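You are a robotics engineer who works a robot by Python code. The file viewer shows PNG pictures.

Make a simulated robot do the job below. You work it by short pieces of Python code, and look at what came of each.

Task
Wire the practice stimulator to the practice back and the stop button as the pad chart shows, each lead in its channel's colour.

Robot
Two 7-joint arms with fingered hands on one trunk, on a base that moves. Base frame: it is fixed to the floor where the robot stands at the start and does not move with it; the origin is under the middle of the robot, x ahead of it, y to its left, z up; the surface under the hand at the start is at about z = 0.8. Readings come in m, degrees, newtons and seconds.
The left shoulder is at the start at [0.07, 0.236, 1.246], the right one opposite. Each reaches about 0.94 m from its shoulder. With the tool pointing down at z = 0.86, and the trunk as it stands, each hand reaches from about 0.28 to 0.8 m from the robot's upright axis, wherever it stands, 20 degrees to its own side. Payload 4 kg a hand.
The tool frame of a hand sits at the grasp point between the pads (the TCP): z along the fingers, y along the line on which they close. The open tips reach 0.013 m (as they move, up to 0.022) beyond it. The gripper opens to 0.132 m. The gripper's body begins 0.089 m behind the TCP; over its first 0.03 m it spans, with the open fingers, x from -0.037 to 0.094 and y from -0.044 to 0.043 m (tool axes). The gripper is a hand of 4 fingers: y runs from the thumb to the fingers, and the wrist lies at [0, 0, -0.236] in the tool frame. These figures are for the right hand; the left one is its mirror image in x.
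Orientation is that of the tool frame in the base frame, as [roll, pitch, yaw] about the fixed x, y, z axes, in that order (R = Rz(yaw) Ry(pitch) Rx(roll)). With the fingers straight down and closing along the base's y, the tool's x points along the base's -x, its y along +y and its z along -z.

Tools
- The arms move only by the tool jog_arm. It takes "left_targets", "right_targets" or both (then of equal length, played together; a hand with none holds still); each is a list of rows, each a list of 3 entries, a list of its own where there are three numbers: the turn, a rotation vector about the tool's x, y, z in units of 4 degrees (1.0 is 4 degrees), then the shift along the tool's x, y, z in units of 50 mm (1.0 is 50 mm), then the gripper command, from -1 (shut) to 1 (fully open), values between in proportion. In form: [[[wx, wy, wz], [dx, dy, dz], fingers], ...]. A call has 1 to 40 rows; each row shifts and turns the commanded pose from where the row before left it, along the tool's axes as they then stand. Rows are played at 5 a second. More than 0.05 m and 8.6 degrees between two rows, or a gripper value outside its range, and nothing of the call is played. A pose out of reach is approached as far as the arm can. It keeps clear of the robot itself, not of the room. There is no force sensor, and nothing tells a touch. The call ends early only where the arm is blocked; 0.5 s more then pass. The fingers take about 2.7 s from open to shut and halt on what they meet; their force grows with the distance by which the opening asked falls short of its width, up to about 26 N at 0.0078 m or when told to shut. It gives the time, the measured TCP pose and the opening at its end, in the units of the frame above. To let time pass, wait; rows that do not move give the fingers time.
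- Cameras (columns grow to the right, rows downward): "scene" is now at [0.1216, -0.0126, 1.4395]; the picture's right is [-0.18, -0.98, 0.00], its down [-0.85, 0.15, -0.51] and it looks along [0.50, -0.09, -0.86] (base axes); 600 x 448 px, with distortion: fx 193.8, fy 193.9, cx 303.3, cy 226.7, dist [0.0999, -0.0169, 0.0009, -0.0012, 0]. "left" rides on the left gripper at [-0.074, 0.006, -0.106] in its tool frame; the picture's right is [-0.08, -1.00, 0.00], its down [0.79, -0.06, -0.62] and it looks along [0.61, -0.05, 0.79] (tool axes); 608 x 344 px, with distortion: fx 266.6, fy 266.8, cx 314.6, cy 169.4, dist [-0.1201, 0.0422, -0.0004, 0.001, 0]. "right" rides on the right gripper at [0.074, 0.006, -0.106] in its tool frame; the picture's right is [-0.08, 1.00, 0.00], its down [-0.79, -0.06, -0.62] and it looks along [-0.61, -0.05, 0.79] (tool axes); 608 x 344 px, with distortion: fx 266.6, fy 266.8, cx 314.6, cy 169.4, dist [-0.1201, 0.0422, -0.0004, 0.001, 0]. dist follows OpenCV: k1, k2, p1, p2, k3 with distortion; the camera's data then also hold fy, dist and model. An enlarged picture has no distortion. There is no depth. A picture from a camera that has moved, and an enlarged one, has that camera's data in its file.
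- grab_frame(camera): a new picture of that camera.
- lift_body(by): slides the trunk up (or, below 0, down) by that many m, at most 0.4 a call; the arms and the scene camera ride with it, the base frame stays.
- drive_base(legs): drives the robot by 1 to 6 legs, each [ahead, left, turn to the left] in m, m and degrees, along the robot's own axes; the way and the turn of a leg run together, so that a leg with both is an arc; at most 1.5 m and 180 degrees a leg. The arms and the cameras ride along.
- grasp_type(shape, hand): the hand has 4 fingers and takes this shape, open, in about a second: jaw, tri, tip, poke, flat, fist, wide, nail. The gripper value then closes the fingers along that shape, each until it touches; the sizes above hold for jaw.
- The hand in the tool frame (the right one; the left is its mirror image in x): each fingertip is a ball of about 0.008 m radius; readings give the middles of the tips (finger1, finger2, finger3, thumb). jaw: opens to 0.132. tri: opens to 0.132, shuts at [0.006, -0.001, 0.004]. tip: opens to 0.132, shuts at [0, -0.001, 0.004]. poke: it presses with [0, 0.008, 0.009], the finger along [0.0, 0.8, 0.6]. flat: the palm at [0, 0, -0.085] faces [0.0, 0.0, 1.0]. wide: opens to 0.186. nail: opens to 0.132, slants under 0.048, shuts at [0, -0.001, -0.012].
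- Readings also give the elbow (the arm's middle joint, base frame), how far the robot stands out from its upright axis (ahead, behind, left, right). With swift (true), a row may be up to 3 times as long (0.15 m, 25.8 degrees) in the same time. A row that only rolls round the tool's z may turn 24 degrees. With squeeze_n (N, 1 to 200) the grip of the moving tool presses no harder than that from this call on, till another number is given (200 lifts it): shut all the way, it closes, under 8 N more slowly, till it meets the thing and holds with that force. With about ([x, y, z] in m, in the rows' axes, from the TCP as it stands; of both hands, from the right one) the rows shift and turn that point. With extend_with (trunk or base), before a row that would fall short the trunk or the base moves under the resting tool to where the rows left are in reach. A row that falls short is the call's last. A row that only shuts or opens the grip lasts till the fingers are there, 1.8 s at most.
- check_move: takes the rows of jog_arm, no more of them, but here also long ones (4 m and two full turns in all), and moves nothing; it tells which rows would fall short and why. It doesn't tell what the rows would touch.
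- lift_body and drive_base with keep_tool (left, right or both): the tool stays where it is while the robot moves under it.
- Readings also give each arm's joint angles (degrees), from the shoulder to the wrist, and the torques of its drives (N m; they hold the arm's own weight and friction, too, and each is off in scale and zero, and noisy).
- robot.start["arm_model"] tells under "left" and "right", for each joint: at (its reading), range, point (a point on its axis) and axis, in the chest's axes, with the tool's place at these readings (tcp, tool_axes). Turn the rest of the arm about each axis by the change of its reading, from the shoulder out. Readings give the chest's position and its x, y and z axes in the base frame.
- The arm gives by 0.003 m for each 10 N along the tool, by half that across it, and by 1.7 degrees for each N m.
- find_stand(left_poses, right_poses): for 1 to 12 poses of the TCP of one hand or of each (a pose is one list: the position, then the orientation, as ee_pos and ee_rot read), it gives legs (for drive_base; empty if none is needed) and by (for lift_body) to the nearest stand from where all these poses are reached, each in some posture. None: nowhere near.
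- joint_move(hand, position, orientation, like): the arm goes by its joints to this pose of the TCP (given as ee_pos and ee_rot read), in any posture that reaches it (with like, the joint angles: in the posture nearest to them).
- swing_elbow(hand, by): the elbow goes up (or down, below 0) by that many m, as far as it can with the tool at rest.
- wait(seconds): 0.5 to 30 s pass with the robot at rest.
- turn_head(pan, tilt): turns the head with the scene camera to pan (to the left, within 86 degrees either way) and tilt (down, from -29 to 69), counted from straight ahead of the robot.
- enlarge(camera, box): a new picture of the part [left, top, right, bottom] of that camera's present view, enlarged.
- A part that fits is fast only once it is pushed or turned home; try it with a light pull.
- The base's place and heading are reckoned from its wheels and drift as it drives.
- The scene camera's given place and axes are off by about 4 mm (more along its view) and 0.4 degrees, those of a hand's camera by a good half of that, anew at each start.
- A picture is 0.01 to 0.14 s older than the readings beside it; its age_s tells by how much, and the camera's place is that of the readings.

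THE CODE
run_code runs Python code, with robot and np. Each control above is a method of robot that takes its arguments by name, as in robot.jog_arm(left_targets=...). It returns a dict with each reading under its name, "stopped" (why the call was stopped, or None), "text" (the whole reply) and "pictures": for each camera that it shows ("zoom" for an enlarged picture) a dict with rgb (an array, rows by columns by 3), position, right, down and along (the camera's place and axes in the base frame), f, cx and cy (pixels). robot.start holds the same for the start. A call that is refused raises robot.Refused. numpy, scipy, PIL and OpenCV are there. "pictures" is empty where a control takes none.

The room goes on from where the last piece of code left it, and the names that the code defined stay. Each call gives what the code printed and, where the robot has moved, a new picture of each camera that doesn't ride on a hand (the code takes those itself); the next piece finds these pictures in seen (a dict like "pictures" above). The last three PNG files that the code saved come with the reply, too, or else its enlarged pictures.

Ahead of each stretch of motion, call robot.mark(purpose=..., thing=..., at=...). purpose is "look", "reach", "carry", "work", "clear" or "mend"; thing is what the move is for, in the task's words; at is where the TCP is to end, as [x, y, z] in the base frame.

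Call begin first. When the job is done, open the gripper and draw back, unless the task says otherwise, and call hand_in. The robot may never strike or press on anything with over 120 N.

Request:
begin()

```text
The code runs in /workdir/runs/start0.
t: 0.0
left_ee_pos: [0.3954, 0.1117, 1.1394]
left_ee_rot: [-180.0, -0.1, 179.9]
left_grip_width: 0.1316
left_shape: jaw
left_fingertips: [[-0.0224, 0.0742, 0.0051], [-0.0006, 0.0744, 0.0058], [0.0234, 0.074, 0.0049], [0.0005, -0.0761, 0.0039]]
left_joint angles: [138.1, 31.0, -105.2, 124.3, -75.1, 39.4, -87.0]
left_joint torques: [13.39, -2.1, 6.03, -4.27, -0.19, -0.07, -0.13]
left_elbow: [0.2839, 0.3925, 1.4743]
right_ee_pos: [0.4405, -0.206, 1.0596]
right_ee_rot: [180.0, 0.0, 179.9]
right_grip_width: 0.1317
right_shape: jaw
right_fingertips: [[0.0221, 0.074, 0.0052], [-0.0006, 0.0736, 0.0051], [-0.0226, 0.0741, 0.0053], [-0.0002, -0.0765, 0.0038]]
right_joint angles: [123.3, 44.9, -106.5, 123.1, -83.7, 23.4, 76.2]
right_joint torques: [15.76, -4.11, 5.47, -2.88, 0.21, 0.16, 0.15]
right_elbow: [0.298, -0.4591, 1.3842]
trunk travel left (down, up): [-0.725, 0.215]
robot x, y, heading: [0.0034, 0.0019, 0.3]
stands out: [0.496, 0.288, 0.459, 0.534]
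chest position: [0.0041, -0.0, 1.2459]
chest axes: [[1.0, 0.0, -0.0031], [0.0, 1.0, 0.0004], [0.0031, -0.0004, 1.0]]
head pan, tilt: [-10.2, 59.2]
at 0 s; pictures: scene
```

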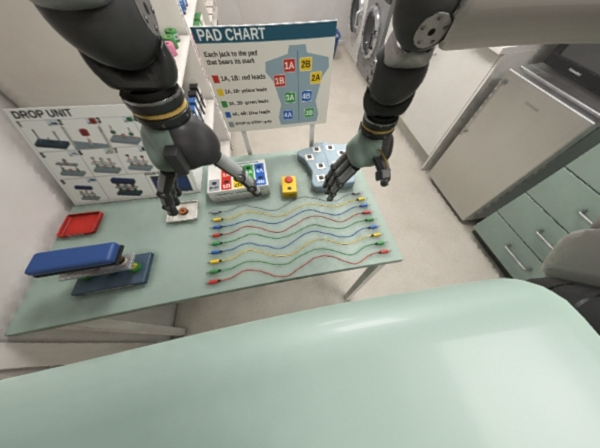

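```python
from PIL import Image
import cv2, json
print(robot.start.keys())
print(robot.start['arm_model'])
def save(p,name):
    Image.fromarray(p['rgb']).save(name)
r=robot.enlarge(camera='scene',box=[185,10,345,140]); save(r['pictures']['zoom'],'a.png'); print(r['text'])
r=robot.enlarge(camera='scene',box=[195,130,375,220]); save(r['pictures']['zoom'],'b.png')
r=robot.enlarge(camera='scene',box=[195,175,405,300]); save(r['pictures']['zoom'],'c.png')
print({k:v for k,v in r['pictures']['zoom'].items() if k!='rgb'}, r['pictures']['zoom']['rgb'].shape)
```

```text
dict_keys(['stopped', 'text', 't', 'left_ee_pos', 'left_ee_rot', 'left_grip_width', 'left_shape', 'left_fingertips', 'left_joint angles', 'left_joint torques', 'left_elbow', 'right_ee_pos', 'right_ee_rot', 'right_grip_width', 'right_shape', 'right_fingertips', 'right_joint angles', 'right_joint torques', 'right_elbow', 'trunk travel left (down, up)', 'robot x, y, heading', 'stands out', 'chest position', 'chest axes', 'head pan, tilt', 'pictures', 'arm_model'])
{'left': {'at': [138.09, 31.02, -105.25, 124.27, -75.09, 39.41, -87.03], 'range': [[-66.0, 170.0], [-23.0, 147.0], [-147.0, 147.0], [2.0, 144.0], [-84.0, 84.0], [-115.0, 115.0], [-172.0, 172.0]], 'point': [[0.0661, 0.1627, 0.0004], [0.0661, 0.236, 0.0004], [0.1256, 0.2897, 0.067], [0.2809, 0.3891, 0.2286], [0.337, 0.1151, 0.1933], [0.3871, 0.1125, 0.1329], [0.3874, 0.1125, 0.0779]], 'axis': [[0.0, -1.0, 0.0004], [-0.7462, 0.0002, 0.6657], [-0.5705, -0.5155, -0.6394], [0.6297, 0.2251, -0.7435], [-0.7683, 0.0395, -0.6388], [0.0514, 0.9987, -0.0001], [-0.0051, 0.0003, 1.0]], 'slides': [False, False, False, False, False, False, False], 'tcp': [0.3883, 0.1124, -0.1035], 'tool_axes': [[-1.0, -0.0004, -0.0051], [-0.0004, 1.0, -0.0003], [0.0051, -0.0003, -1.0]]},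 'right': {'at': [123.27, 44.91, -106.48, 123.15, -83.69, 23.36, 76.22], 'range': [[-66.0, 170.0], [-23.0, 147.0], [-147.0, 147.0], [2.0, 144.0], [-84.0, 84.0], [-115.0, 115.0], [-172.0, 172.0]], 'point': [[0.0661, -0.1618, 0.0005], [0.0661, -0.2351, 0.0006], [0.1277, -0.3086, 0.0413], [0.294, -0.4589, 0.1405], [0.4006, -0.1983, 0.1253], [0.4312, -0.2058, 0.0534], [0.4315, -0.2058, -0.0016]], 'axis': [[0.0, -1.0, 0.0004], [0.5512, -0.0003, -0.8343], [0.5909, -0.7058, 0.3907], [-0.3615, 0.2013, 0.9104], [0.8891, -0.2196, 0.4016], [0.2393, 0.9709, 0.0011], [0.0056, -0.0003, -1.0]], 'slides': [False, False, False, False, False, False, False], 'tcp': [0.4325, -0.2059, -0.183], 'tool_axes': [[-1.0, 0.001, -0.0056], [0.001, 1.0, -0.0003], [0.0056, -0.0003, -1.0]]}}
3.83 times; it has an f, cx and cy of its own
{'position': array([ 0.1216, -0.0126,  1.4395]), 'right': array([-1.776e-01, -9.841e-01,  2.000e-04]), 'down': array([-0.8468,  0.1527, -0.5096]), 'along': array([ 0.5015, -0.0907, -0.8604]), 'f': 568.6, 'cx': 308.4, 'cy': 192.7, 'age_s': 0.018} (447, 600, 3)
at 0 s; pictures: a.png, b.png, c.png
```

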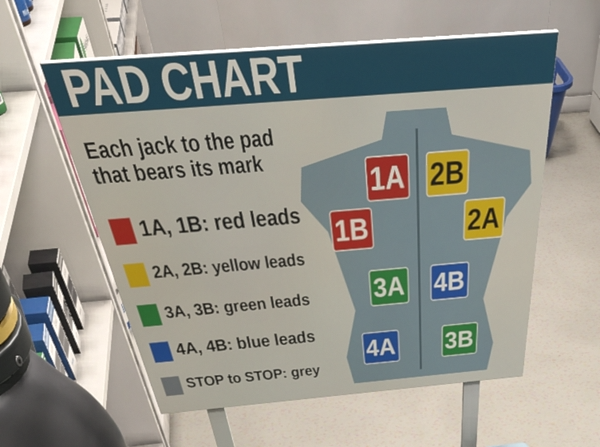

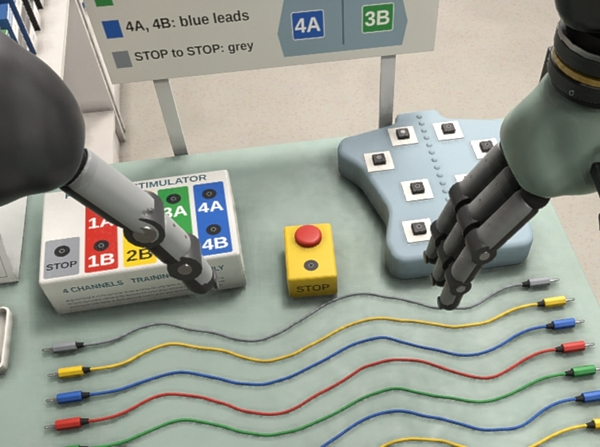

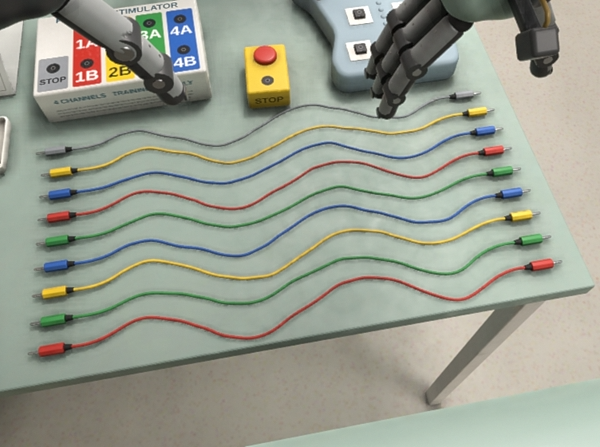

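```python
P0={}
for c in ['left','right','scene']:
    r=robot.grab_frame(camera=c); P0[c]=r['pictures'][c]; 
    print({k:v for k,v in P0[c].items() if k!='rgb'})
save(P0['left'],'a.png'); save(P0['right'],'b.png')
r=robot.enlarge(camera='scene',box=[200,150,300,225]); save(r['pictures']['zoom'],'c.png'); Z_stim=r['pictures']['zoom']
print(r['text'])
```

```text
{'position': array([0.4686, 0.1174, 1.2451]), 'right': array([ 7.720e-02, -9.971e-01, -8.000e-04]), 'down': array([-0.7847, -0.0611,  0.6169]), 'along': array([-0.615 , -0.047 , -0.7871]), 'f': 266.6, 'cx': 314.6, 'cy': 169.4, 'fy': 266.8, 'dist': array([-0.1201,  0.0422, -0.0004,  0.001 ,  0.    ]), 'model': 'radial', 'age_s': 0.031}
{'position': array([ 0.3656, -0.2008,  1.1648]), 'right': array([ 7.920e-02,  9.968e-01, -2.000e-04]), 'down': array([ 0.7849, -0.0622,  0.6166]), 'along': array([ 0.6146, -0.0489, -0.7873]), 'f': 266.6, 'cx': 314.6, 'cy': 169.4, 'fy': 266.8, 'dist': array([-0.1201,  0.0422, -0.0004,  0.001 ,  0.    ]), 'model': 'radial', 'age_s': 0.022}
{'position': array([ 0.1216, -0.0126,  1.4395]), 'right': array([-1.776e-01, -9.841e-01,  2.000e-04]), 'down': array([-0.8468,  0.1527, -0.5096]), 'along': array([ 0.5015, -0.0907, -0.8604]), 'f': 193.8, 'cx': 303.3, 'cy': 226.7, 'fy': 193.9, 'dist': array([ 0.0999, -0.0169,  0.0009, -0.0012,  0.    ]), 'model': 'radial', 'age_s': 0.018}
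6.05 times; it has an f, cx and cy of its own
at 0 s; pictures: a.png, b.png, c.png
```

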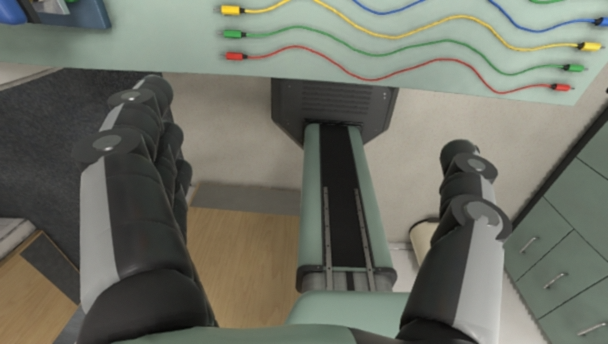

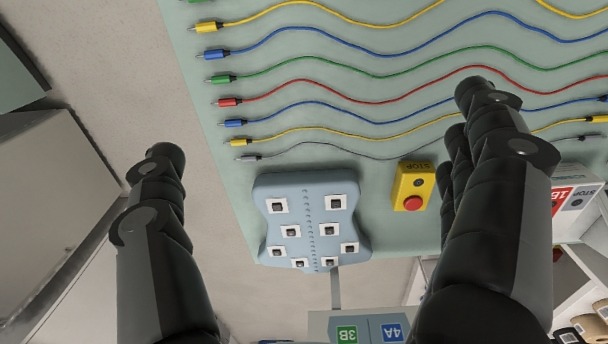

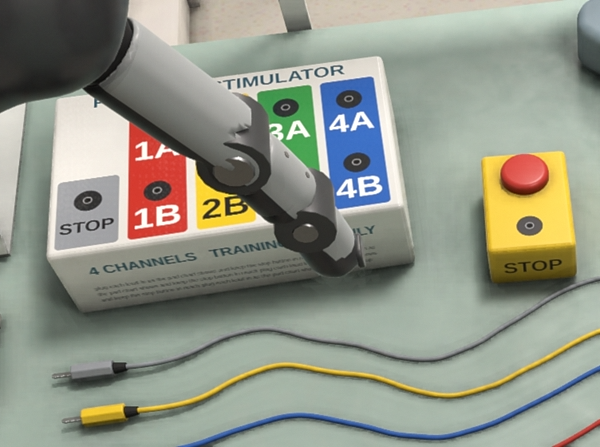

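```python
from scipy.spatial.transform import Rotation as Rot
np.set_printoptions(precision=4,suppress=True,linewidth=150)
def camR(p):
    M=np.stack([p['right'],p['down'],p['along']],1)
    u,s,vt=np.linalg.svd(M); return u@vt
def ray(p,uv):
    uv=np.array(uv,float)
    if 'dist' in p:
        K=np.array([[p['f'],0,p['cx']],[0,p.get('fy',p['f']),p['cy']],[0,0,1]])
        x=cv2.undistortPointsIter(uv.reshape(1,1,2),K,np.array(p['dist']),None,None,(3,50,1e-9)).ravel()
    else: x=(uv-[p['cx'],p['cy']])/p['f']
    d=camR(p)@np.array([x[0],x[1],1.]); return np.array(p['position']),d/np.linalg.norm(d)
def onz(p,uv,z):
    o,d=ray(p,uv); return o+d*(z-o[2])/d[2]
def proj(p,X):
    X=np.array(X,float).reshape(-1,3); c=(X-p['position'])@camR(p)
    if 'dist' in p:
        K=np.array([[p['f'],0,p['cx']],[0,p.get('fy',p['f']),p['cy']],[0,0,1]])
        return cv2.projectPoints(c,np.zeros(3),np.zeros(3),K,np.array(p['dist']))[0].reshape(-1,2).squeeze()
    return (c[:,:2]/c[:,2:]*p['f']+[p['cx'],p['cy']]).squeeze()
def tri(rays):
    A=np.zeros((3,3));b=np.zeros(3)
    for o,d in rays:
        M=np.eye(3)-np.outer(d,d);A+=M;b+=M@o
    X=np.linalg.solve(A,b)
    return X,[np.linalg.norm(np.cross(X-o,d)) for o,d in rays]
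def zoom(cam,box,name=None):
    r=robot.enlarge(camera=cam,box=[int(round(b)) for b in box]); p=r['pictures']['zoom']; p['cam']=cam
    if name: save(p,name)
    return p
Z_sL=zoom('scene',[170,210,270,290],'a.png')
Z_sR=zoom('scene',[320,185,420,260],'b.png')
Z_sB=zoom('scene',[275,135,375,210],'c.png')
for p in (Z_sL,Z_sR,Z_sB): print({k:v for k,v in p.items() if k!='rgb'},p['rgb'].shape)
```

```text
{'position': array([ 0.1216, -0.0126,  1.4395]), 'right': array([-0.1776, -0.9841,  0.0002]), 'down': array([-0.8468,  0.1527, -0.5096]), 'along': array([ 0.5015, -0.0907, -0.8604]), 'f': 1095.8, 'cx': 753.9, 'cy': 93.9, 'age_s': 0.018, 'cam': 'scene'} (447, 600, 3)
{'position': array([ 0.1216, -0.0126,  1.4395]), 'right': array([-0.1776, -0.9841,  0.0002]), 'down': array([-0.8468,  0.1527, -0.5096]), 'along': array([ 0.5015, -0.0907, -0.8604]), 'f': 1159.2, 'cx': -88.7, 'cy': 248.3, 'age_s': 0.018, 'cam': 'scene'} (447, 600, 3)
{'position': array([ 0.1216, -0.0126,  1.4395]), 'right': array([-0.1776, -0.9841,  0.0002]), 'down': array([-0.8468,  0.1527, -0.5096]), 'along': array([ 0.5015, -0.0907, -0.8604]), 'f': 1174.5, 'cx': 170.6, 'cy': 545.4, 'age_s': 0.018, 'cam': 'scene'} (447, 600, 3)
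at 0 s; pictures: a.png, b.png, c.png
```

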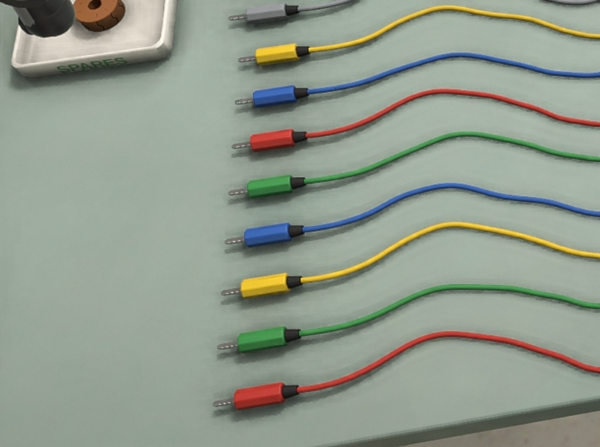

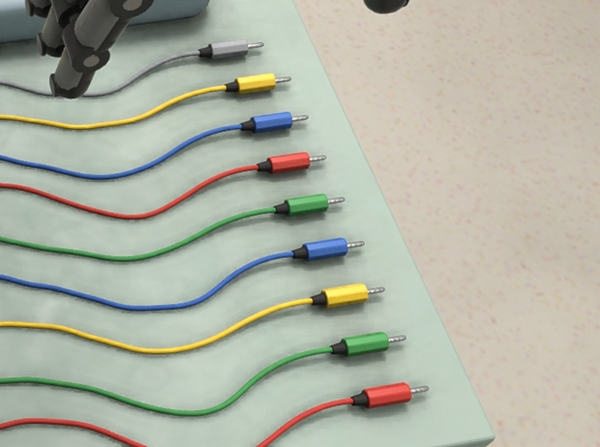

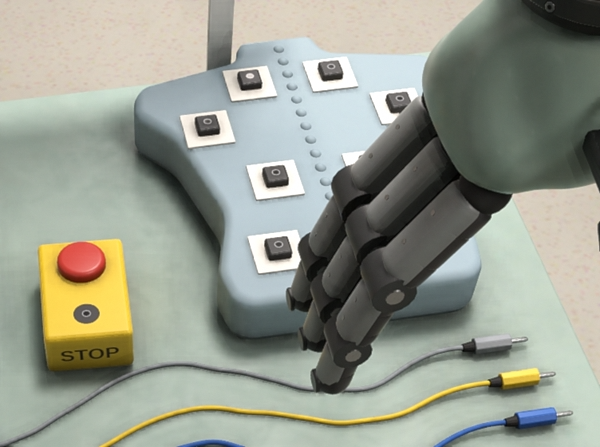

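```python
Z_rB=zoom('right',[220,165,420,278],'a.png')
Z_rR=zoom('right',[110,10,390,170],'b.png')
Z_lL=zoom('left',[190,0,310,68],'c.png')
for p in (Z_rB,Z_rR,Z_lL): print({k:v for k,v in p.items() if k!='rgb'},p['rgb'].shape)
```

```text
{'position': array([ 0.3656, -0.2008,  1.1648]), 'right': array([ 0.0792,  0.9968, -0.0002]), 'down': array([ 0.7849, -0.0622,  0.6166]), 'along': array([ 0.6146, -0.0489, -0.7873]), 'f': 781.7, 'cx': 287.6, 'cy': 14.1, 'age_s': 0.022, 'cam': 'right'} (346, 608, 3)
{'position': array([ 0.3656, -0.2008,  1.1648]), 'right': array([ 0.0792,  0.9968, -0.0002]), 'down': array([ 0.7849, -0.0622,  0.6166]), 'along': array([ 0.6146, -0.0489, -0.7873]), 'f': 528.7, 'cx': 447.1, 'cy': 344.1, 'age_s': 0.022, 'cam': 'right'} (346, 608, 3)
{'position': array([0.4686, 0.1174, 1.2451]), 'right': array([ 0.0772, -0.9971, -0.0008]), 'down': array([-0.7847, -0.0611,  0.6169]), 'along': array([-0.615 , -0.047 , -0.7871]), 'f': 1183.2, 'cx': 610.5, 'cy': 802.8, 'age_s': 0.031, 'cam': 'left'} (346, 608, 3)
at 0 s; pictures: a.png, b.png, c.png
```

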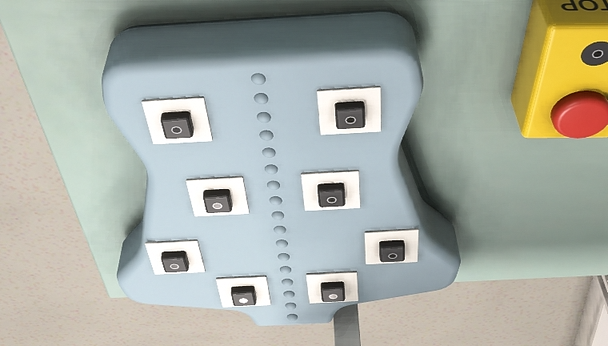

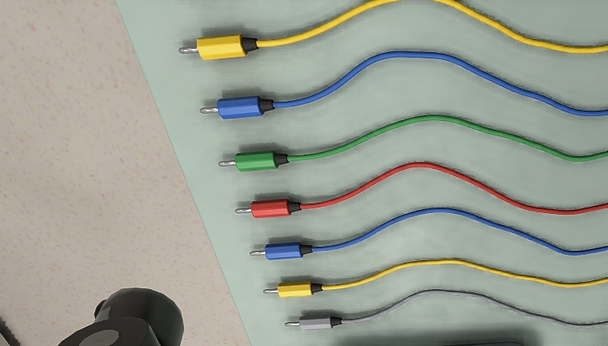

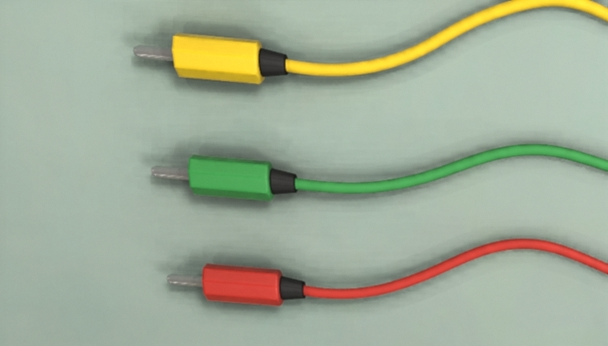

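```python
def T(*obs):
    X,e=tri([ray(p,uv) for p,uv in obs]); return X,np.round(np.array(e)*1000,1)
print('R pins')
sR=[(263,44.5),(290,78.5),(308,118),(326,158),(344,200),(364,243.5),(384,289.5),(406,338),(428,388.5)]
rR=[(285,323),(263,290.5),(249,253),(234,210.5),(218,163),(199,110),(178,50)]
for a,b in zip(sR,rR): print(*T((Z_sR,a),(Z_rR,b)))
print('R tails')
sRt=[(199,53),(226,87.5),(242,127),(258,168),(275,210),(293,254),(311,301),(331,349.5),(351,401)]
rRt=[(342,320.5),(323,287.5),(313,249),(301,206.5),(289,158),(275,104.5),(258,43.5)]
for a,b in zip(sRt,rRt): print(*T((Z_sR,a),(Z_rR,b)))
print('L')
for a,b in [((221,293),(134,52)),((217,347),(151,173)),((213,404),(167,279)),((301,280),(287,66)),((300,333),(297,185)),((299,390),(305,291))]: print(*T((Z_sL,a),(Z_lL,b)))
print('pads')
for n,a,b in [('1A',(250,76),(333,293)),('2B',(331,67),(243,297)),('1B',(207.5,122),(392,256)),('2A',(398,99),(175,263)),('3A',(275,173),(331,200)),('4A',(279,244),(350,120)),('stop',(86,313.5),(597.5,54))]: print(n,*T((Z_sB,a),(Z_rB,b)))
```

```text
R pins
[ 0.6231 -0.3627  0.7912] [0.2 0.2]
[ 0.588  -0.3707  0.7932] [0.7 0.7]
[ 0.554  -0.3724  0.791 ] [0.7 0.7]
[ 0.5156 -0.3693  0.7974] [1. 1.]
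[ 0.4793 -0.367   0.8012] [1.1 1.1]
[ 0.4441 -0.3661  0.8039] [1.1 1.1]
[ 0.4097 -0.3655  0.8049] [1.3 1.3]
R tails
[ 0.6176 -0.3103  0.8   ] [0.4 0.4]
[ 0.5833 -0.3188  0.8012] [0.5 0.5]
[ 0.5491 -0.319   0.8005] [0.5 0.5]
[ 0.516  -0.3202  0.7978] [0.1 0.1]
[ 0.479  -0.3178  0.8031] [0.1 0.1]
[ 0.4443 -0.3172  0.8049] [0.1 0.1]
[ 0.4102 -0.3174  0.8043] [0.7 0.7]
L
[0.4126 0.266  0.8003] [0.1 0.1]
[0.3781 0.2659 0.801 ] [0. 0.]
[0.344  0.2661 0.8001] [0.2 0.2]
[0.4125 0.2178 0.8004] [0.3 0.3]
[0.3781 0.2174 0.8009] [0.2 0.2]
[0.3437 0.2176 0.7996] [0. 0.]
pads
1A [ 0.8638 -0.2082  0.8506] [0.1 0.1]
2B [ 0.8645 -0.2723  0.8498] [0.2 0.2]
1B [ 0.818  -0.1665  0.8527] [1.1 1.1]
2A [ 0.8224 -0.3142  0.8478] [0.5 0.5]
3A [ 0.7596 -0.2045  0.8499] [1.3 1.3]
4A [ 0.6889 -0.1908  0.851 ] [0.6 0.6]
stop [ 0.6624 -0.0522  0.8372] [0.4 0.4]
at 0 s; pictures: none, as the robot has not moved
```

```python
zoom('scene',[305,120,405,210],'a.png')
zoom('right',[420,60,560,200],'b.png')
zoom('left',[60,55,220,200],'c.png')
for n,uv in [('STOP',(87,200)),('1B',(156.5,190)),('3A',(285.5,106.5)),('4A',(349,98.5)),('4B',(356.5,161.5)),('stopbtn',(529,225.5)),('TL',(56,97)),('TR',(384,57)),('NL',(48,247)),('NR',(408,203))]:
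    print(n,onz(Z_stim,uv,0.84))
for n,uv in [('NLb',(76,313)),('NRb',(414,262)),('stopL',(492,281)),('stopR',(577,276))]: print(n,onz(Z_stim,uv,0.795))
for n,uv in [('backL',(232,338)),('backR',(470,312))]: print(n,onz(Z_sB,uv,0.795))
for uv in [(402,261),(360,168),(8,335),(230,162)]: print(onz(P0['scene'],uv,0.795))
```

```text
STOP [0.7357 0.2421 0.84  ]
1B [0.7367 0.1955 0.84  ]
3A [0.8028 0.1053 0.84  ]
4A [0.8029 0.0596 0.84  ]
4B [0.7392 0.0585 0.84  ]
stopbtn [ 0.6595 -0.0519  0.84  ]
TL [0.8422 0.269  0.84  ]
TR [0.8423 0.0311 0.84  ]
NL [0.6976 0.2656 0.84  ]
NR [0.6941 0.0265 0.84  ]
NLb [0.6766 0.2637 0.795 ]
NRb [0.6806 0.0302 0.795 ]
stopL [ 0.6537 -0.022   0.795 ]
stopR [ 0.6475 -0.0814  0.795 ]
backL [ 0.6584 -0.1541  0.795 ]
backR [ 0.6518 -0.3284  0.795 ]
[ 0.3033 -0.3888  0.795 ]
[ 0.7611 -0.3947  0.795 ]
[0.31   0.7424 0.795 ]
[0.9044 0.1943 0.795 ]
at 0 s; pictures: a.png, b.png, c.png
```

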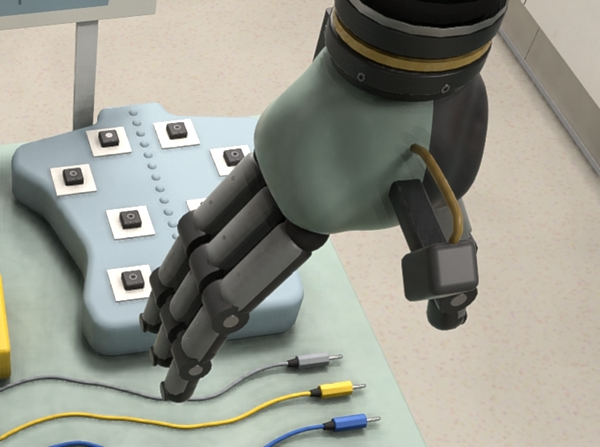

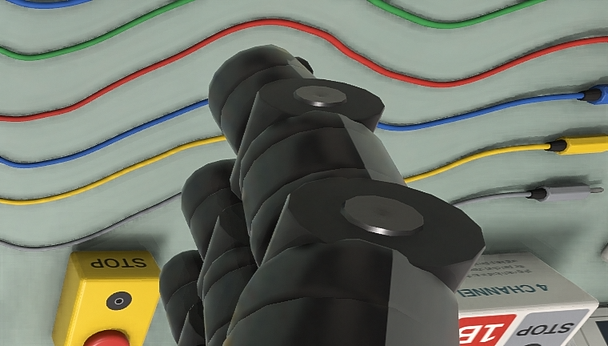

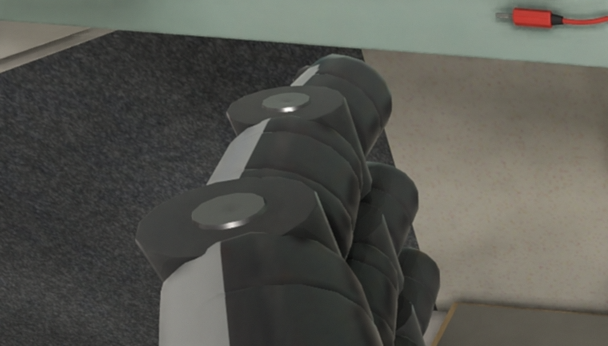

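```python
from scipy.optimize import least_squares
AM=robot.start['arm_model']
def fk(h,q,full=False):
    m=AM[h]; R=np.eye(3); t=np.zeros(3); pts=[]
    for i in range(7):
        a=np.array(m['axis'][i]);a/=np.linalg.norm(a); p=np.array(m['point'][i])
        pts.append(R@p+t)
        Ri=Rot.from_rotvec(a*np.radians(q[i]-m['at'][i])).as_matrix()
        t=R@(p-Ri@p)+t; R=R@Ri
    P=R@np.array(m['tcp'])+t; RR=R@np.array(m['tool_axes']).T
    return (P,RR,pts) if full else (P,RR)
def ik(h,P,R,chest,q0=None,w=0.0005):
    m=AM[h]; lo,hi=np.array(m['range']).T
    q0=np.array(m['at'] if q0 is None else q0,float); q0=np.clip(q0,lo+1.01,hi-1.01)
    def res(q):
        p,r=fk(h,q)
        return np.r_[(p+chest-P)*100,Rot.from_matrix(r@R.T).as_rotvec()*30,w*10*(((q-(lo+hi)/2)/((hi-lo)/2))**3)]
    s=least_squares(res,q0,bounds=(lo+1,hi-1),max_nfev=150,x_scale=50)
    r=res(s.x); return s.x,np.linalg.norm(r[:3])*10,np.degrees(np.linalg.norm(r[3:6])/30)
def Rx(a): return Rot.from_euler('x',a,degrees=True).as_matrix()
def Ry(a): return Rot.from_euler('y',a,degrees=True).as_matrix()
def Rz(a): return Rot.from_euler('z',a,degrees=True).as_matrix()
R0=np.array([[0,-1,0],[-1,0,0],[0,0,-1.]]).T  # fingers on robot side
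SG={'left':1,'right':-1}
def Rpick(h,t,roll=0,yaw=0): return Rz(yaw)@Ry(-roll)@Rx(SG[h]*t)@R0
def Rins(h,t,yaw=0): return Rz(SG[h]*yaw)@Rx(SG[h]*(t-90))@R0
print(Rpick('right',45),Rpick('left',45),Rins('right',45,30))
for bx in (0,0.12):
  for cz in (1.15,1.25,1.40):
    ch=np.array([bx,0,cz]); print('base',bx,'chest',cz)
    for h,y in (('left',0.235),('right',-0.335)):
        for x in (0.344,0.62):
            q,e,a=ik(h,np.array([x,y,0.805]),Rpick(h,45,5),ch); print('  pick',h,x,q.round(0),round(e,1),round(a,1))
    for h,P in (('left',[0.80,0.06,0.86]),('right',[0.864,-0.208,0.87])):
        for yaw in (0,45):
            q,e,a=ik(h,np.array(P),Rins(h,45,yaw),ch); print('  ins',h,yaw,q.round(0),round(e,1),round(a,1))
```

```text
[[ 0.     -1.      0.    ]
 [-0.7071  0.     -0.7071]
 [ 0.7071  0.     -0.7071]] [[ 0.     -1.      0.    ]
 [-0.7071  0.      0.7071]
 [-0.7071  0.     -0.7071]] [[-0.3536 -0.866   0.3536]
 [-0.6124  0.5     0.6124]
 [-0.7071  0.     -0.7071]]
base 0 chest 1.15
  pick left 0.344 [ 114.  -10. -139.  126.  -74.   14.   31.] 0.0 0.0
  pick left 0.62 [ 100.   -9. -146.   62.  -83.   14.  -26.] 2.5 1.4
  pick right 0.344 [ 112.    6. -146.  133.  -78.   -1.   26.] 0.0 0.0
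  pick right 0.62 [ 101.    4. -146.   68.  -81.    6.  -29.] 0.0 0.0
  ins left 0 [  84.    3. -135.   10.    0.   74.   -6.] 22.0 3.3
  ins left 45 [ 83.  24. -89.  59. -41.   4. -10.] 0.0 0.0
  ins right 0 [  85.   13. -135.   10.    0.   76.  -13.] 67.7 10.1
  ins right 45 [  88.   18. -115.   25.  -28.   40.   -8.] 0.0 0.0
base 0 chest 1.25
  pick left 0.344 [  96.  -11. -145.  113.  -77.    4.   30.] 0.0 0.0
  pick left 0.62 [  82.  -12. -146.   39.  -83.    7.  -33.] 1.4 0.7
  pick right 0.344 [  93.    9. -146.  119.  -83.  -12.   24.] 1.0 0.4
  pick right 0.62 [  83.    4. -135.   49.  -83.   -9.  -36.] 0.0 0.0
  ins left 0 [  76.    3. -134.   10.    0.   67.  -12.] 37.1 5.3
  ins left 45 [ 73.  20. -88.  49. -34.   5. -19.] 0.0 0.0
  ins right 0 [  78.   13. -134.   10.    0.   69.  -17.] 81.2 11.7
  ins right 45 [  76.   11. -133.   10.    0.   46.   15.] 6.8 0.8
base 0 chest 1.4
  pick left 0.344 [  68.   -8. -146.   82.  -82.  -12.   16.] 0.0 0.0
  pick left 0.62 [  49.   -9.  -58.   10.    0.  -77. -138.] 0.3 0.0
  pick right 0.344 [  70.    8. -146.   89.  -80.  -23.   12.] 0.0 0.0
  pick right 0.62 [  52.    4.  -67.   18.  -38.  -71. -105.] 0.0 0.0
  ins left 0 [  65.    2. -132.   10.    0.   55.  -19.] 77.1 10.0
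  ins left 45 [  62.   -1. -128.   10.    0.   28.   10.] 11.3 0.9
  ins right 0 [  68.   12. -131.   10.    0.   58.  -24.] 117.7 15.7
  ins right 45 [  64.   10. -124.   10.    0.   34.    4.] 53.5 5.0
base 0.12 chest 1.15
  pick left 0.344 [ 108.  -18. -130.  142.  -74.   14.   58.] 0.0 0.0
  pick left 0.62 [ 111.   -8. -146.   96.  -77.   15.    0.] 0.0 0.0
  pick right 0.344 [  99.   -1. -142.  143.  -83.    0.   51.] 25.3 3.6
  pick right 0.62 [ 110.    9. -146.  102.  -80.    2.   -5.] 0.0 0.0
  ins left 0 [  89.   26. -100.   58.  -51.   41.  -45.] 0.0 0.0
  ins left 45 [ 80.  40. -88.  95. -41. -12.   1.] 0.0 0.0
  ins right 0 [  90.   20. -134.   25.  -12.   79.  -26.] 0.0 0.0
  ins right 45 [  91.   47. -103.   78.  -33.   12.   -7.] 0.0 0.0
base 0.12 chest 1.25
  pick left 0.344 [  88.  -18. -143.  127.  -79.    2.   54.] 0.0 0.0
  pick left 0.62 [  94.   -7. -146.   82.  -80.    6.   -2.] 0.0 0.0
  pick right 0.344 [  88.    1. -146.  134.  -83.  -11.   48.] 18.1 3.2
  pick right 0.62 [  95.    8. -146.   89.  -79.   -5.   -6.] 0.0 0.0
  ins left 0 [  79.   21. -100.   46.  -48.   41.  -54.] 0.0 0.0
  ins left 45 [ 67.  38. -85.  87. -33. -14. -11.] 0.0 0.0
  ins right 0 [  76.   15. -133.   10.    0.   79.  -20.] 9.6 1.4
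  ins right 45 [  82.   43. -108.   72.  -22.   12.   -9.] 0.0 0.0
base 0.12 chest 1.4
  pick left 0.344 [  64.   -8. -146.   97.  -83.  -15.   34.] 5.2 3.8
  pick left 0.62 [  63.   -7. -133.   42.  -83.  -17.  -22.] 0.0 0.0
  pick right 0.344 [  63.   10. -146.  102.  -83.  -29.   27.] 9.7 3.6
  pick right 0.62 [  65.    9. -127.   55.  -80.  -27.  -25.] 0.0 0.0
  ins left 0 [  62.    3. -131.   10.    0.   62.  -23.] 6.3 0.9
  ins left 45 [ 52.  28. -83.  66. -20.  -7. -28.] 0.0 0.0
  ins right 0 [  65.   14. -130.   10.    0.   66.  -28.] 46.6 6.6
  ins right 45 [ 62.  30. -99.  45. -16.  19. -22.] 0.0 0.0
at 0 s; pictures: none, as the robot has not moved
```

```python
robot.mark(purpose='reach',thing='leads',at=[0.3954,0.1117,1.1394])
r=robot.grasp_type(shape='tip',hand='left')
r=robot.grasp_type(shape='tip',hand='right')
print(r['text'])
zoom('scene',[290,100,420,220],'a.png')
save(robot.grab_frame(camera='right')['pictures']['right'],'b.png')
```

```text
t: 1.8
left_ee_pos: [0.3957, 0.1115, 1.1398]
left_ee_rot: [179.9, -0.1, 179.9]
left_grip_width: 0.1317
left_shape: tip
left_fingertips: [[-0.023, 0.1016, -0.0118], [-0.0006, 0.0744, 0.0058], [0.0235, 0.1018, -0.0117], [0.0001, -0.076, 0.004]]
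left_joint angles: [138.1, 30.9, -105.3, 124.1, -75.1, 39.5, -87.1]
left_joint torques: [13.37, -1.85, 6.37, -4.64, -0.11, -0.08, -0.12]
left_elbow: [0.2847, 0.3878, 1.4736]
right_ee_pos: [0.4407, -0.2063, 1.0598]
right_ee_rot: [179.9, -0.1, 179.9]
right_grip_width: 0.1318
right_shape: tip
right_fingertips: [[0.0237, 0.0987, -0.0102], [-0.0006, 0.0736, 0.0051], [-0.023, 0.0992, -0.0103], [0.0, -0.0753, 0.0042]]
right_joint angles: [123.3, 44.9, -106.5, 123.0, -83.7, 23.4, 76.1]
right_joint torques: [16.0, -4.0, 5.25, -2.92, 0.18, 0.13, 0.13]
right_elbow: [0.2971, -0.4581, 1.3829]
trunk travel left (down, up): [-0.725, 0.215]
robot x, y, heading: [0.0034, 0.0019, 0.3]
stands out: [0.496, 0.288, 0.459, 0.534]
chest position: [0.0041, -0.0, 1.2459]
chest axes: [[1.0, 0.0, -0.0031], [0.0, 1.0, 0.0004], [0.0031, -0.0004, 1.0]]
head pan, tilt: [-10.2, 59.2]
at 2 s; pictures: scene, a.png, b.png
```

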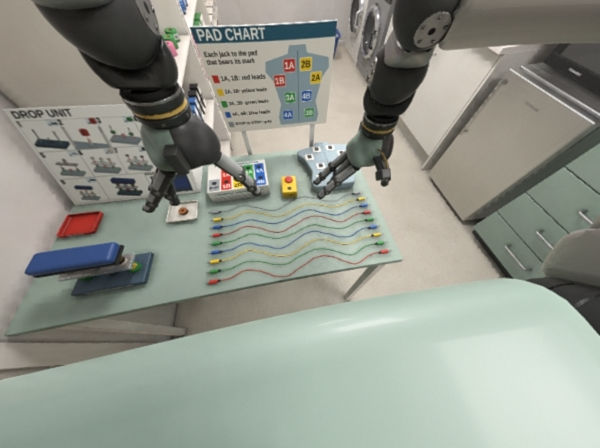

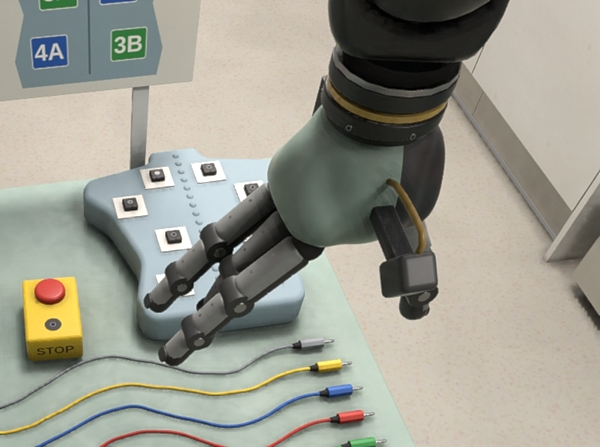

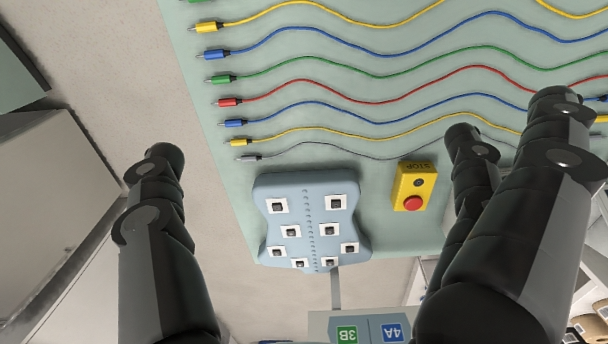

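```python
import time
LX=[0.344+0.0343*i for i in range(9)]
J={'1A':(0.803,0.197),'2A':(0.803,0.151),'3A':(0.803,0.105),'4A':(0.803,0.059),'1B':(0.738,0.196),'2B':(0.738,0.150),'3B':(0.738,0.104),'4B':(0.738,0.058),'STOP':(0.737,0.242)}
PAD={'1A':(0.864,-0.208),'2B':(0.864,-0.272),'1B':(0.819,-0.1665),'2A':(0.821,-0.314),'3A':(0.76,-0.2045),'4A':(0.689,-0.191),'STOP':(0.661,-0.052)}
for n,uv in [('4B',(217.5,205.5)),('3B',(176,130))]: PAD[n]=tuple(onz(Z_rB,uv,0.85)[:2].round(4))
print(PAD)
for bx in (0.0,0.05,0.10):
  for cz in (1.10,1.17,1.25):
    ch=np.array([bx,0,cz]); out=[]
    for h,y in (('left',0.234),('right',-0.335)):
        for i,roll in ((0,-3),(3,-7),(8,-3)):
            q,e,a=ik(h,np.array([LX[i],y,0.805]),Rpick(h,45,roll),ch); out.append(f'{h[0]}{i}:{e:.0f}/{a:.0f}({q[1]:.0f},{q[2]:.0f},{q[3]:.0f},{q[4]:.0f})')
    for h,P,yaw in (('left',[0.80,0.06,0.86],30),('right',[0.864,-0.208,0.87],30),('right',[0.864,-0.272,0.87],10)):
        q,e,a=ik(h,np.array(P),Rins(h,45,yaw),ch); out.append(f'I{h[0]}:{e:.0f}/{a:.0f}({q[3]:.0f})')
    print(bx,cz,' '.join(out))
S=seen['scene']
print('posts',onz(S,(248,153),0.795),onz(S,(311,147),0.795))
for uv in [(228,131),(326,123),(336,20),(190,28)]:
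    o,d=ray(S,uv); print(o+d*(0.93-o[0])/d[0])
```

```text
{'1A': (0.864, -0.208), '2B': (0.864, -0.272), '1B': (0.819, -0.1665), '2A': (0.821, -0.314), '3A': (0.76, -0.2045), '4A': (0.689, -0.191), 'STOP': (0.661, -0.052), '4B': (np.float64(0.7612), np.float64(-0.2768)), '3B': (np.float64(0.6912), np.float64(-0.2915))}
0.0 1.1 l0:0/0(-7,-137,127,-72) l3:0/0(-8,-145,104,-75) l8:11/5(-7,-146,67,-83) r0:0/0(7,-146,134,-74) r3:0/0(9,-146,110,-81) r8:4/3(5,-146,69,-83) Il:0/0(45) Ir:12/2(10) Ir:55/8(10)
0.0 1.17 l0:0/0(-9,-141,120,-74) l3:0/0(-8,-146,98,-77) l8:9/4(-8,-146,57,-83) r0:0/0(8,-146,127,-78) r3:0/0(9,-146,104,-81) r8:2/1(2,-146,58,-83) Il:0/0(40) Ir:18/2(10) Ir:61/9(10)
0.0 1.25 l0:0/0(-9,-144,109,-76) l3:0/0(-8,-146,87,-79) l8:9/4(-11,-146,39,-83) r0:0/0(9,-146,115,-81) r3:0/0(8,-146,93,-80) r8:0/0(-2,-144,36,-83) Il:0/0(29) Ir:31/4(10) Ir:73/10(10)
0.05 1.1 l0:0/0(-8,-132,135,-71) l3:0/0(-7,-142,115,-73) l8:4/2(-7,-146,78,-83) r0:1/0(12,-138,143,-83) r3:0/0(9,-146,121,-79) r8:2/1(7,-146,83,-83) Il:0/0(67) Ir:0/0(35) Ir:25/4(10)
0.05 1.17 l0:0/0(-10,-138,128,-73) l3:0/0(-8,-144,109,-75) l8:3/2(-8,-146,70,-83) r0:0/0(6,-146,135,-77) r3:0/0(9,-146,115,-80) r8:0/0(5,-146,74,-82) Il:0/0(63) Ir:0/0(31) Ir:31/5(10)
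0.05 1.25 l0:0/0(-11,-143,117,-76) l3:0/0(-8,-146,98,-77) l8:3/1(-9,-146,56,-83) r0:0/0(8,-146,123,-82) r3:0/0(9,-146,104,-80) r8:0/0(4,-143,62,-82) Il:0/0(55) Ir:0/0(16) Ir:42/6(10)
0.1 1.1 l0:0/0(-10,-127,142,-69) l3:0/0(-7,-138,124,-72) l8:0/0(-8,-146,89,-81) r0:26/4(8,-137,143,-83) r3:0/0(8,-146,132,-75) r8:0/0(8,-146,95,-83) Il:0/0(83) Ir:0/0(59) Ir:0/0(25)
0.1 1.17 l0:0/0(-13,-135,135,-73) l3:0/0(-8,-141,118,-74) l8:0/0(-8,-146,82,-81) r0:0/0(1,-146,143,-75) r3:0/0(9,-146,124,-78) r8:0/0(7,-146,89,-81) Il:0/0(80) Ir:0/0(56) Ir:1/0(10)
0.1 1.25 l0:0/0(-13,-142,123,-76) l3:0/0(-8,-145,107,-76) l8:0/0(-8,-146,70,-82) r0:2/1(6,-146,129,-83) r3:0/0(9,-146,113,-80) r8:0/0(6,-146,79,-80) Il:0/0(73) Ir:0/0(49) Ir:13/2(10)
posts [0.9543 0.1097 0.795 ] [ 0.9468 -0.201   0.795 ]
[0.93   0.1584 0.9263]
[ 0.93   -0.2605  0.9186]
[ 0.93   -0.2571  1.2189]
[0.93   0.1566 1.2173]
at 2 s; pictures: none, as the robot has not moved
```

```python
sLtip=[(228,18),(239,60),(234,102),(231,147),(228,194),(224,242),(221,293),(217,347),(213,404)]
sLtail=[(298,9),(308,50),(307,92),(305,136),(304,182),(303,229),(301,280),(300,333),(299,390)]
PL={}
for k in range(9):
    i=8-k
    for h,Z,a,b in (('left',Z_sL,sLtip[k],sLtail[k]),('right',Z_sR,sR[k],sRt[k])):
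        A=onz(Z,a,0.802);B=onz(Z,b,0.802); PL[h,i]=(A,B)
        print(h,i,A,B,round(np.linalg.norm(A-B)*1000,1),round(np.degrees(np.arctan2((A-B)[0],abs((A-B)[1]))),1))
robot.mark(purpose='reach',thing='blue lead',at=[0.54,-0.206,1.01])
r=robot.drive_base(legs=[[0.10,0,0]])
r=robot.lift_body(by=-0.05)
print(r['text']); last=r
```

```text
left 8 [0.6202 0.274  0.802 ] [0.6193 0.2257 0.802 ] 48.3 1.0
right 8 [ 0.6149 -0.3568  0.802 ] [ 0.6155 -0.3095  0.802 ] 47.3 -0.7
left 7 [0.5828 0.2644 0.802 ] [0.5827 0.2178 0.802 ] 46.5 0.1
right 7 [ 0.582  -0.3652  0.802 ] [ 0.5823 -0.3186  0.802 ] 46.6 -0.4
left 6 [0.549  0.2657 0.802 ] [0.5483 0.2176 0.802 ] 48.1 0.9
right 6 [ 0.547  -0.3656  0.802 ] [ 0.5477 -0.3186  0.802 ] 46.9 -0.9
left 5 [0.5142 0.2656 0.802 ] [0.514 0.218 0.802] 47.6 0.3
right 5 [ 0.513  -0.3658  0.802 ] [ 0.5134 -0.3183  0.802 ] 47.5 -0.4
left 4 [0.4796 0.2654 0.802 ] [0.4797 0.2177 0.802 ] 47.7 -0.1
right 4 [ 0.479  -0.3654  0.802 ] [ 0.4796 -0.3183  0.802 ] 47.1 -0.7
left 3 [0.446  0.2658 0.802 ] [0.4462 0.2174 0.802 ] 48.4 -0.3
right 3 [ 0.4452 -0.3659  0.802 ] [ 0.4458 -0.3185  0.802 ] 47.5 -0.8
left 2 [0.4119 0.2654 0.802 ] [0.4118 0.2176 0.802 ] 47.8 0.1
right 2 [ 0.4111 -0.3657  0.802 ] [ 0.4115 -0.3179  0.802 ] 47.8 -0.4
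left 1 [0.3777 0.2655 0.802 ] [0.3777 0.2172 0.802 ] 48.3 0.0
right 1 [ 0.3768 -0.366   0.802 ] [ 0.3775 -0.3181  0.802 ] 47.9 -0.9
left 0 [0.3434 0.2655 0.802 ] [0.3428 0.2167 0.802 ] 48.8 0.6
right 0 [ 0.3428 -0.3659  0.802 ] [ 0.3433 -0.3177  0.802 ] 48.2 -0.6
t: 4.7
left_ee_pos: [0.4968, 0.1117, 1.0895]
left_ee_rot: [-180.0, -0.1, -179.9]
left_grip_width: 0.1317
left_shape: tip
left_fingertips: [[-0.023, 0.1016, -0.0118], [-0.0006, 0.0744, 0.0058], [0.0235, 0.1018, -0.0117], [0.0001, -0.076, 0.004]]
left_joint angles: [138.0, 31.0, -105.3, 124.2, -75.1, 39.3, -87.1]
left_joint torques: [13.04, -1.4, 6.11, -4.33, -0.05, -0.13, -0.13]
left_elbow: [0.3896, 0.39, 1.4248]
right_ee_pos: [0.5404, -0.2056, 1.0101]
right_ee_rot: [-180.0, 0.0, -179.9]
right_grip_width: 0.1317
right_shape: tip
right_fingertips: [[0.0228, 0.1025, -0.0118], [-0.0006, 0.0736, 0.0051], [-0.0219, 0.1014, -0.012], [0.0, -0.0753, 0.0042]]
right_joint angles: [123.1, 44.9, -106.3, 123.0, -83.8, 23.3, 76.1]
right_joint torques: [15.25, -3.51, 5.19, -2.82, 0.25, 0.06, 0.08]
right_elbow: [0.4002, -0.4586, 1.3351]
trunk travel left (down, up): [-0.675, 0.265]
robot x, y, heading: [0.1033, -0.0028, -0.2]
stands out: [0.496, 0.288, 0.459, 0.534]
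chest position: [0.1044, -0.0001, 1.1966]
chest axes: [[1.0, 0.0011, -0.0028], [-0.0011, 1.0, 0.0003], [0.0028, -0.0003, 1.0]]
head pan, tilt: [-10.2, 59.2]
at 5 s; pictures: scene
```

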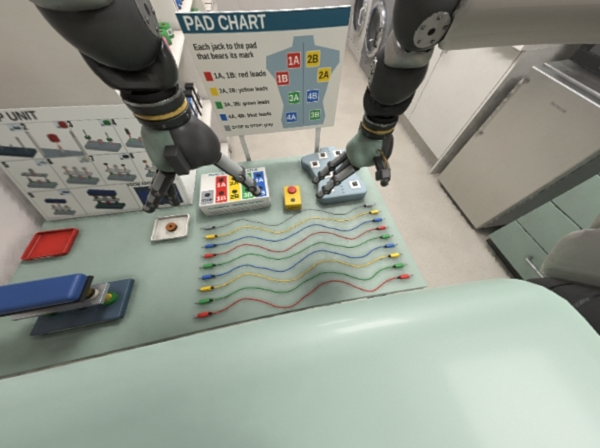

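```python
from scipy.interpolate import PchipInterpolator
from scipy.spatial.transform import Slerp
def pose(h,r=None):
    r=last if r is None else r
    return np.array(r[h+'_ee_pos'],float),Rot.from_euler('xyz',r[h+'_ee_rot'],degrees=True).as_matrix()
CMD={h:[*pose(h),0.132] for h in ('left','right')}
def gv(w): return float(np.clip(-1+2*w/0.132,-1,1))
def plan(W,vmax=0.04,wmax=7.5,nmin=1,ease=True):
    # W: {hand:[(P,R,w),...]}, same number of waypoints
    hs=list(W); K=len(W[hs[0]])
    full={h:[tuple(CMD[h])]+list(W[h]) for h in hs}
    c=[max(max(np.linalg.norm(full[h][k+1][0]-full[h][k][0])/vmax,np.degrees(Rot.from_matrix(full[h][k][1].T@full[h][k+1][1]).magnitude())/wmax) for h in hs) for k in range(K)]
    c=np.maximum(c,0.7); s=np.r_[0,np.cumsum(c)]
    n=max(nmin,int(np.ceil(s[-1]*(1.2 if ease else 1))))
    while True:
        u=np.arange(1,n+1)/n
        if ease and n>3:
            v=np.minimum(1,np.minimum((np.arange(n)+1)/2.0,(n-np.arange(n))/2.5)); u=np.cumsum(v)/v.sum()
        ss=np.clip(u*s[-1],0,s[-1]); out={}; ok=True; PS={}
        for h in hs:
            pp=PchipInterpolator(s,np.array([f[0] for f in full[h]]))(ss)
            rr=Slerp(s,Rot.from_matrix([f[1] for f in full[h]]))(ss).as_matrix()
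            P,R=CMD[h][0],CMD[h][1]; rows=[]
            for j in range(n):
                k=min(np.searchsorted(s,ss[j]-1e-9),K); k=max(k,1)
                d=R.T@(pp[j]-P); w=np.degrees(Rot.from_matrix(R.T@rr[j]).as_rotvec())
                if np.linalg.norm(d)>0.049 or np.linalg.norm(w)>8.4: ok=False
                rows.append([[float(x) for x in w/4],[float(x) for x in d/0.05],gv(full[h][k][2])]); P,R=pp[j],rr[j]
            out[h+'_targets']=rows; PS[h]=(pp,rr)
        if ok: return out,PS
        n+=1
def status(r=None,hs=('left','right')):
    r=last if r is None else r
    print('t',r['t'],'stopped',r['stopped'],'chest',r['chest position'])
    for h in hs:
        P,R=pose(h,r)
        print(h,P,'err mm',((P-CMD[h][0])*1000).round(1),'deg',np.degrees(Rot.from_matrix(R@CMD[h][1].T).as_rotvec()).round(1),'w',r[h+'_grip_width'],'q',r[h+'_joint angles'])
        print('    tips',(np.array(r[h+'_fingertips'])*1000).round(1).tolist(),'tq',r[h+'_joint torques'])
def go(W,hold=0,quiet=False,**kw):
    global last
    sq={k:kw.pop(k) for k in ('squeeze_n',) if k in kw}
    rows,PS=plan(W,**kw)
    for k in rows: rows[k]+= [[[0,0,0],[0,0,0],rows[k][-1][2]]]*hold
    last=robot.jog_arm(**rows,**sq)
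    for h in W: CMD[h]=[np.array(W[h][-1][0],float),W[h][-1][1],W[h][-1][2]]
    if last['stopped']: print('STOPPED',last['text'])
    if not quiet: status(hs=list(W))
    return last
def chk(W,**kw):
    rows,PS=plan(W,**kw); r=robot.check_move(**rows); print(len(list(rows.values())[0]),'rows:',r['text']); return r
def grasp_pt(h,i,s=0.031):
    A,B=PL[h,i]; d=(B-A)/np.linalg.norm(B-A); return A+d*s
UP=np.array([0,0,1.])
W={}
for h in ('left','right'):
    G=grasp_pt(h,3); R=Rpick(h,45,-6)
    W[h]=[(G+UP*0.05,R,0.024)]
chk(W)
zoom('scene',[190,155,290,230],'a.png')
```

```text
17 rows: every row is in reach
left fingertips at the last pose, as now bent (base frame): [[0.347, 0.244, 0.888], [0.371, 0.24, 0.856], [0.343, 0.212, 0.855], [0.521, 0.239, 0.841]]
right fingertips at the last pose, as now bent (base frame): [[0.346, -0.342, 0.888], [0.371, -0.338, 0.857], [0.343, -0.31, 0.855], [0.52, -0.338, 0.841]]
at 5 s; pictures: scene, a.png
```

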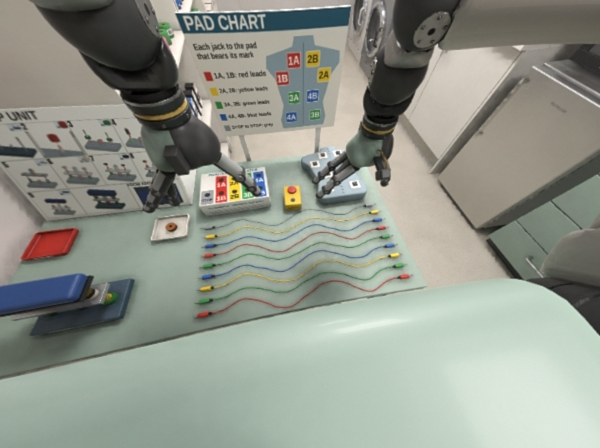

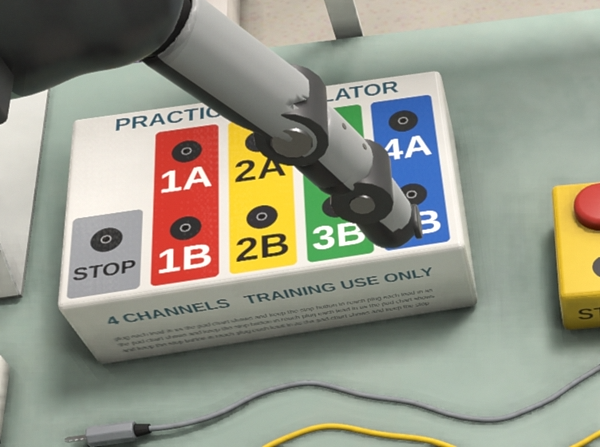

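```python
robot.mark(purpose='reach',thing='blue lead',at=W['right'][0][0].tolist())
go(W)
HP={}
for h,n in (('left','a.png'),('right','b.png')):
    HP[h]=robot.grab_frame(camera=h)['pictures'][h]; save(HP[h],n)
zoom('scene',[150,130,450,330],'c.png')
```

```text
t 9.3 stopped None chest [0.1051, -0.0007, 1.1956]
left [0.4455 0.2335 0.8514] err mm [-0.6 -1.3 -0.6] deg [ 0.3 -0.1  0. ] w 0.0235 q [113.9, -7.4, -138.9, 122.4, -74.0, 20.7, 18.3]
    tips [[-22.3, 103.3, -11.7], [0.0, 19.7, 5.1], [22.4, 103.1, -12.4], [-0.3, -22.0, 4.3]] tq [15.49, 1.84, 3.13, 0.47, -1.46, 0.31, -0.2]
right [ 0.4439 -0.3342  0.8529] err mm [-1.7  0.7  0.9] deg [-0.1  0.2 -0. ] w 0.025 q [113.5, 8.0, -146.2, 129.4, -76.7, 7.7, 12.5]
    tips [[23.0, 103.1, -12.5], [0.6, 19.7, 5.0], [-22.7, 102.5, -12.9], [-0.4, -21.8, 2.8]] tq [16.03, -0.46, 1.11, -0.44, -1.28, 0.41, 0.04]
at 9 s; pictures: scene, a.png, b.png, c.png
```

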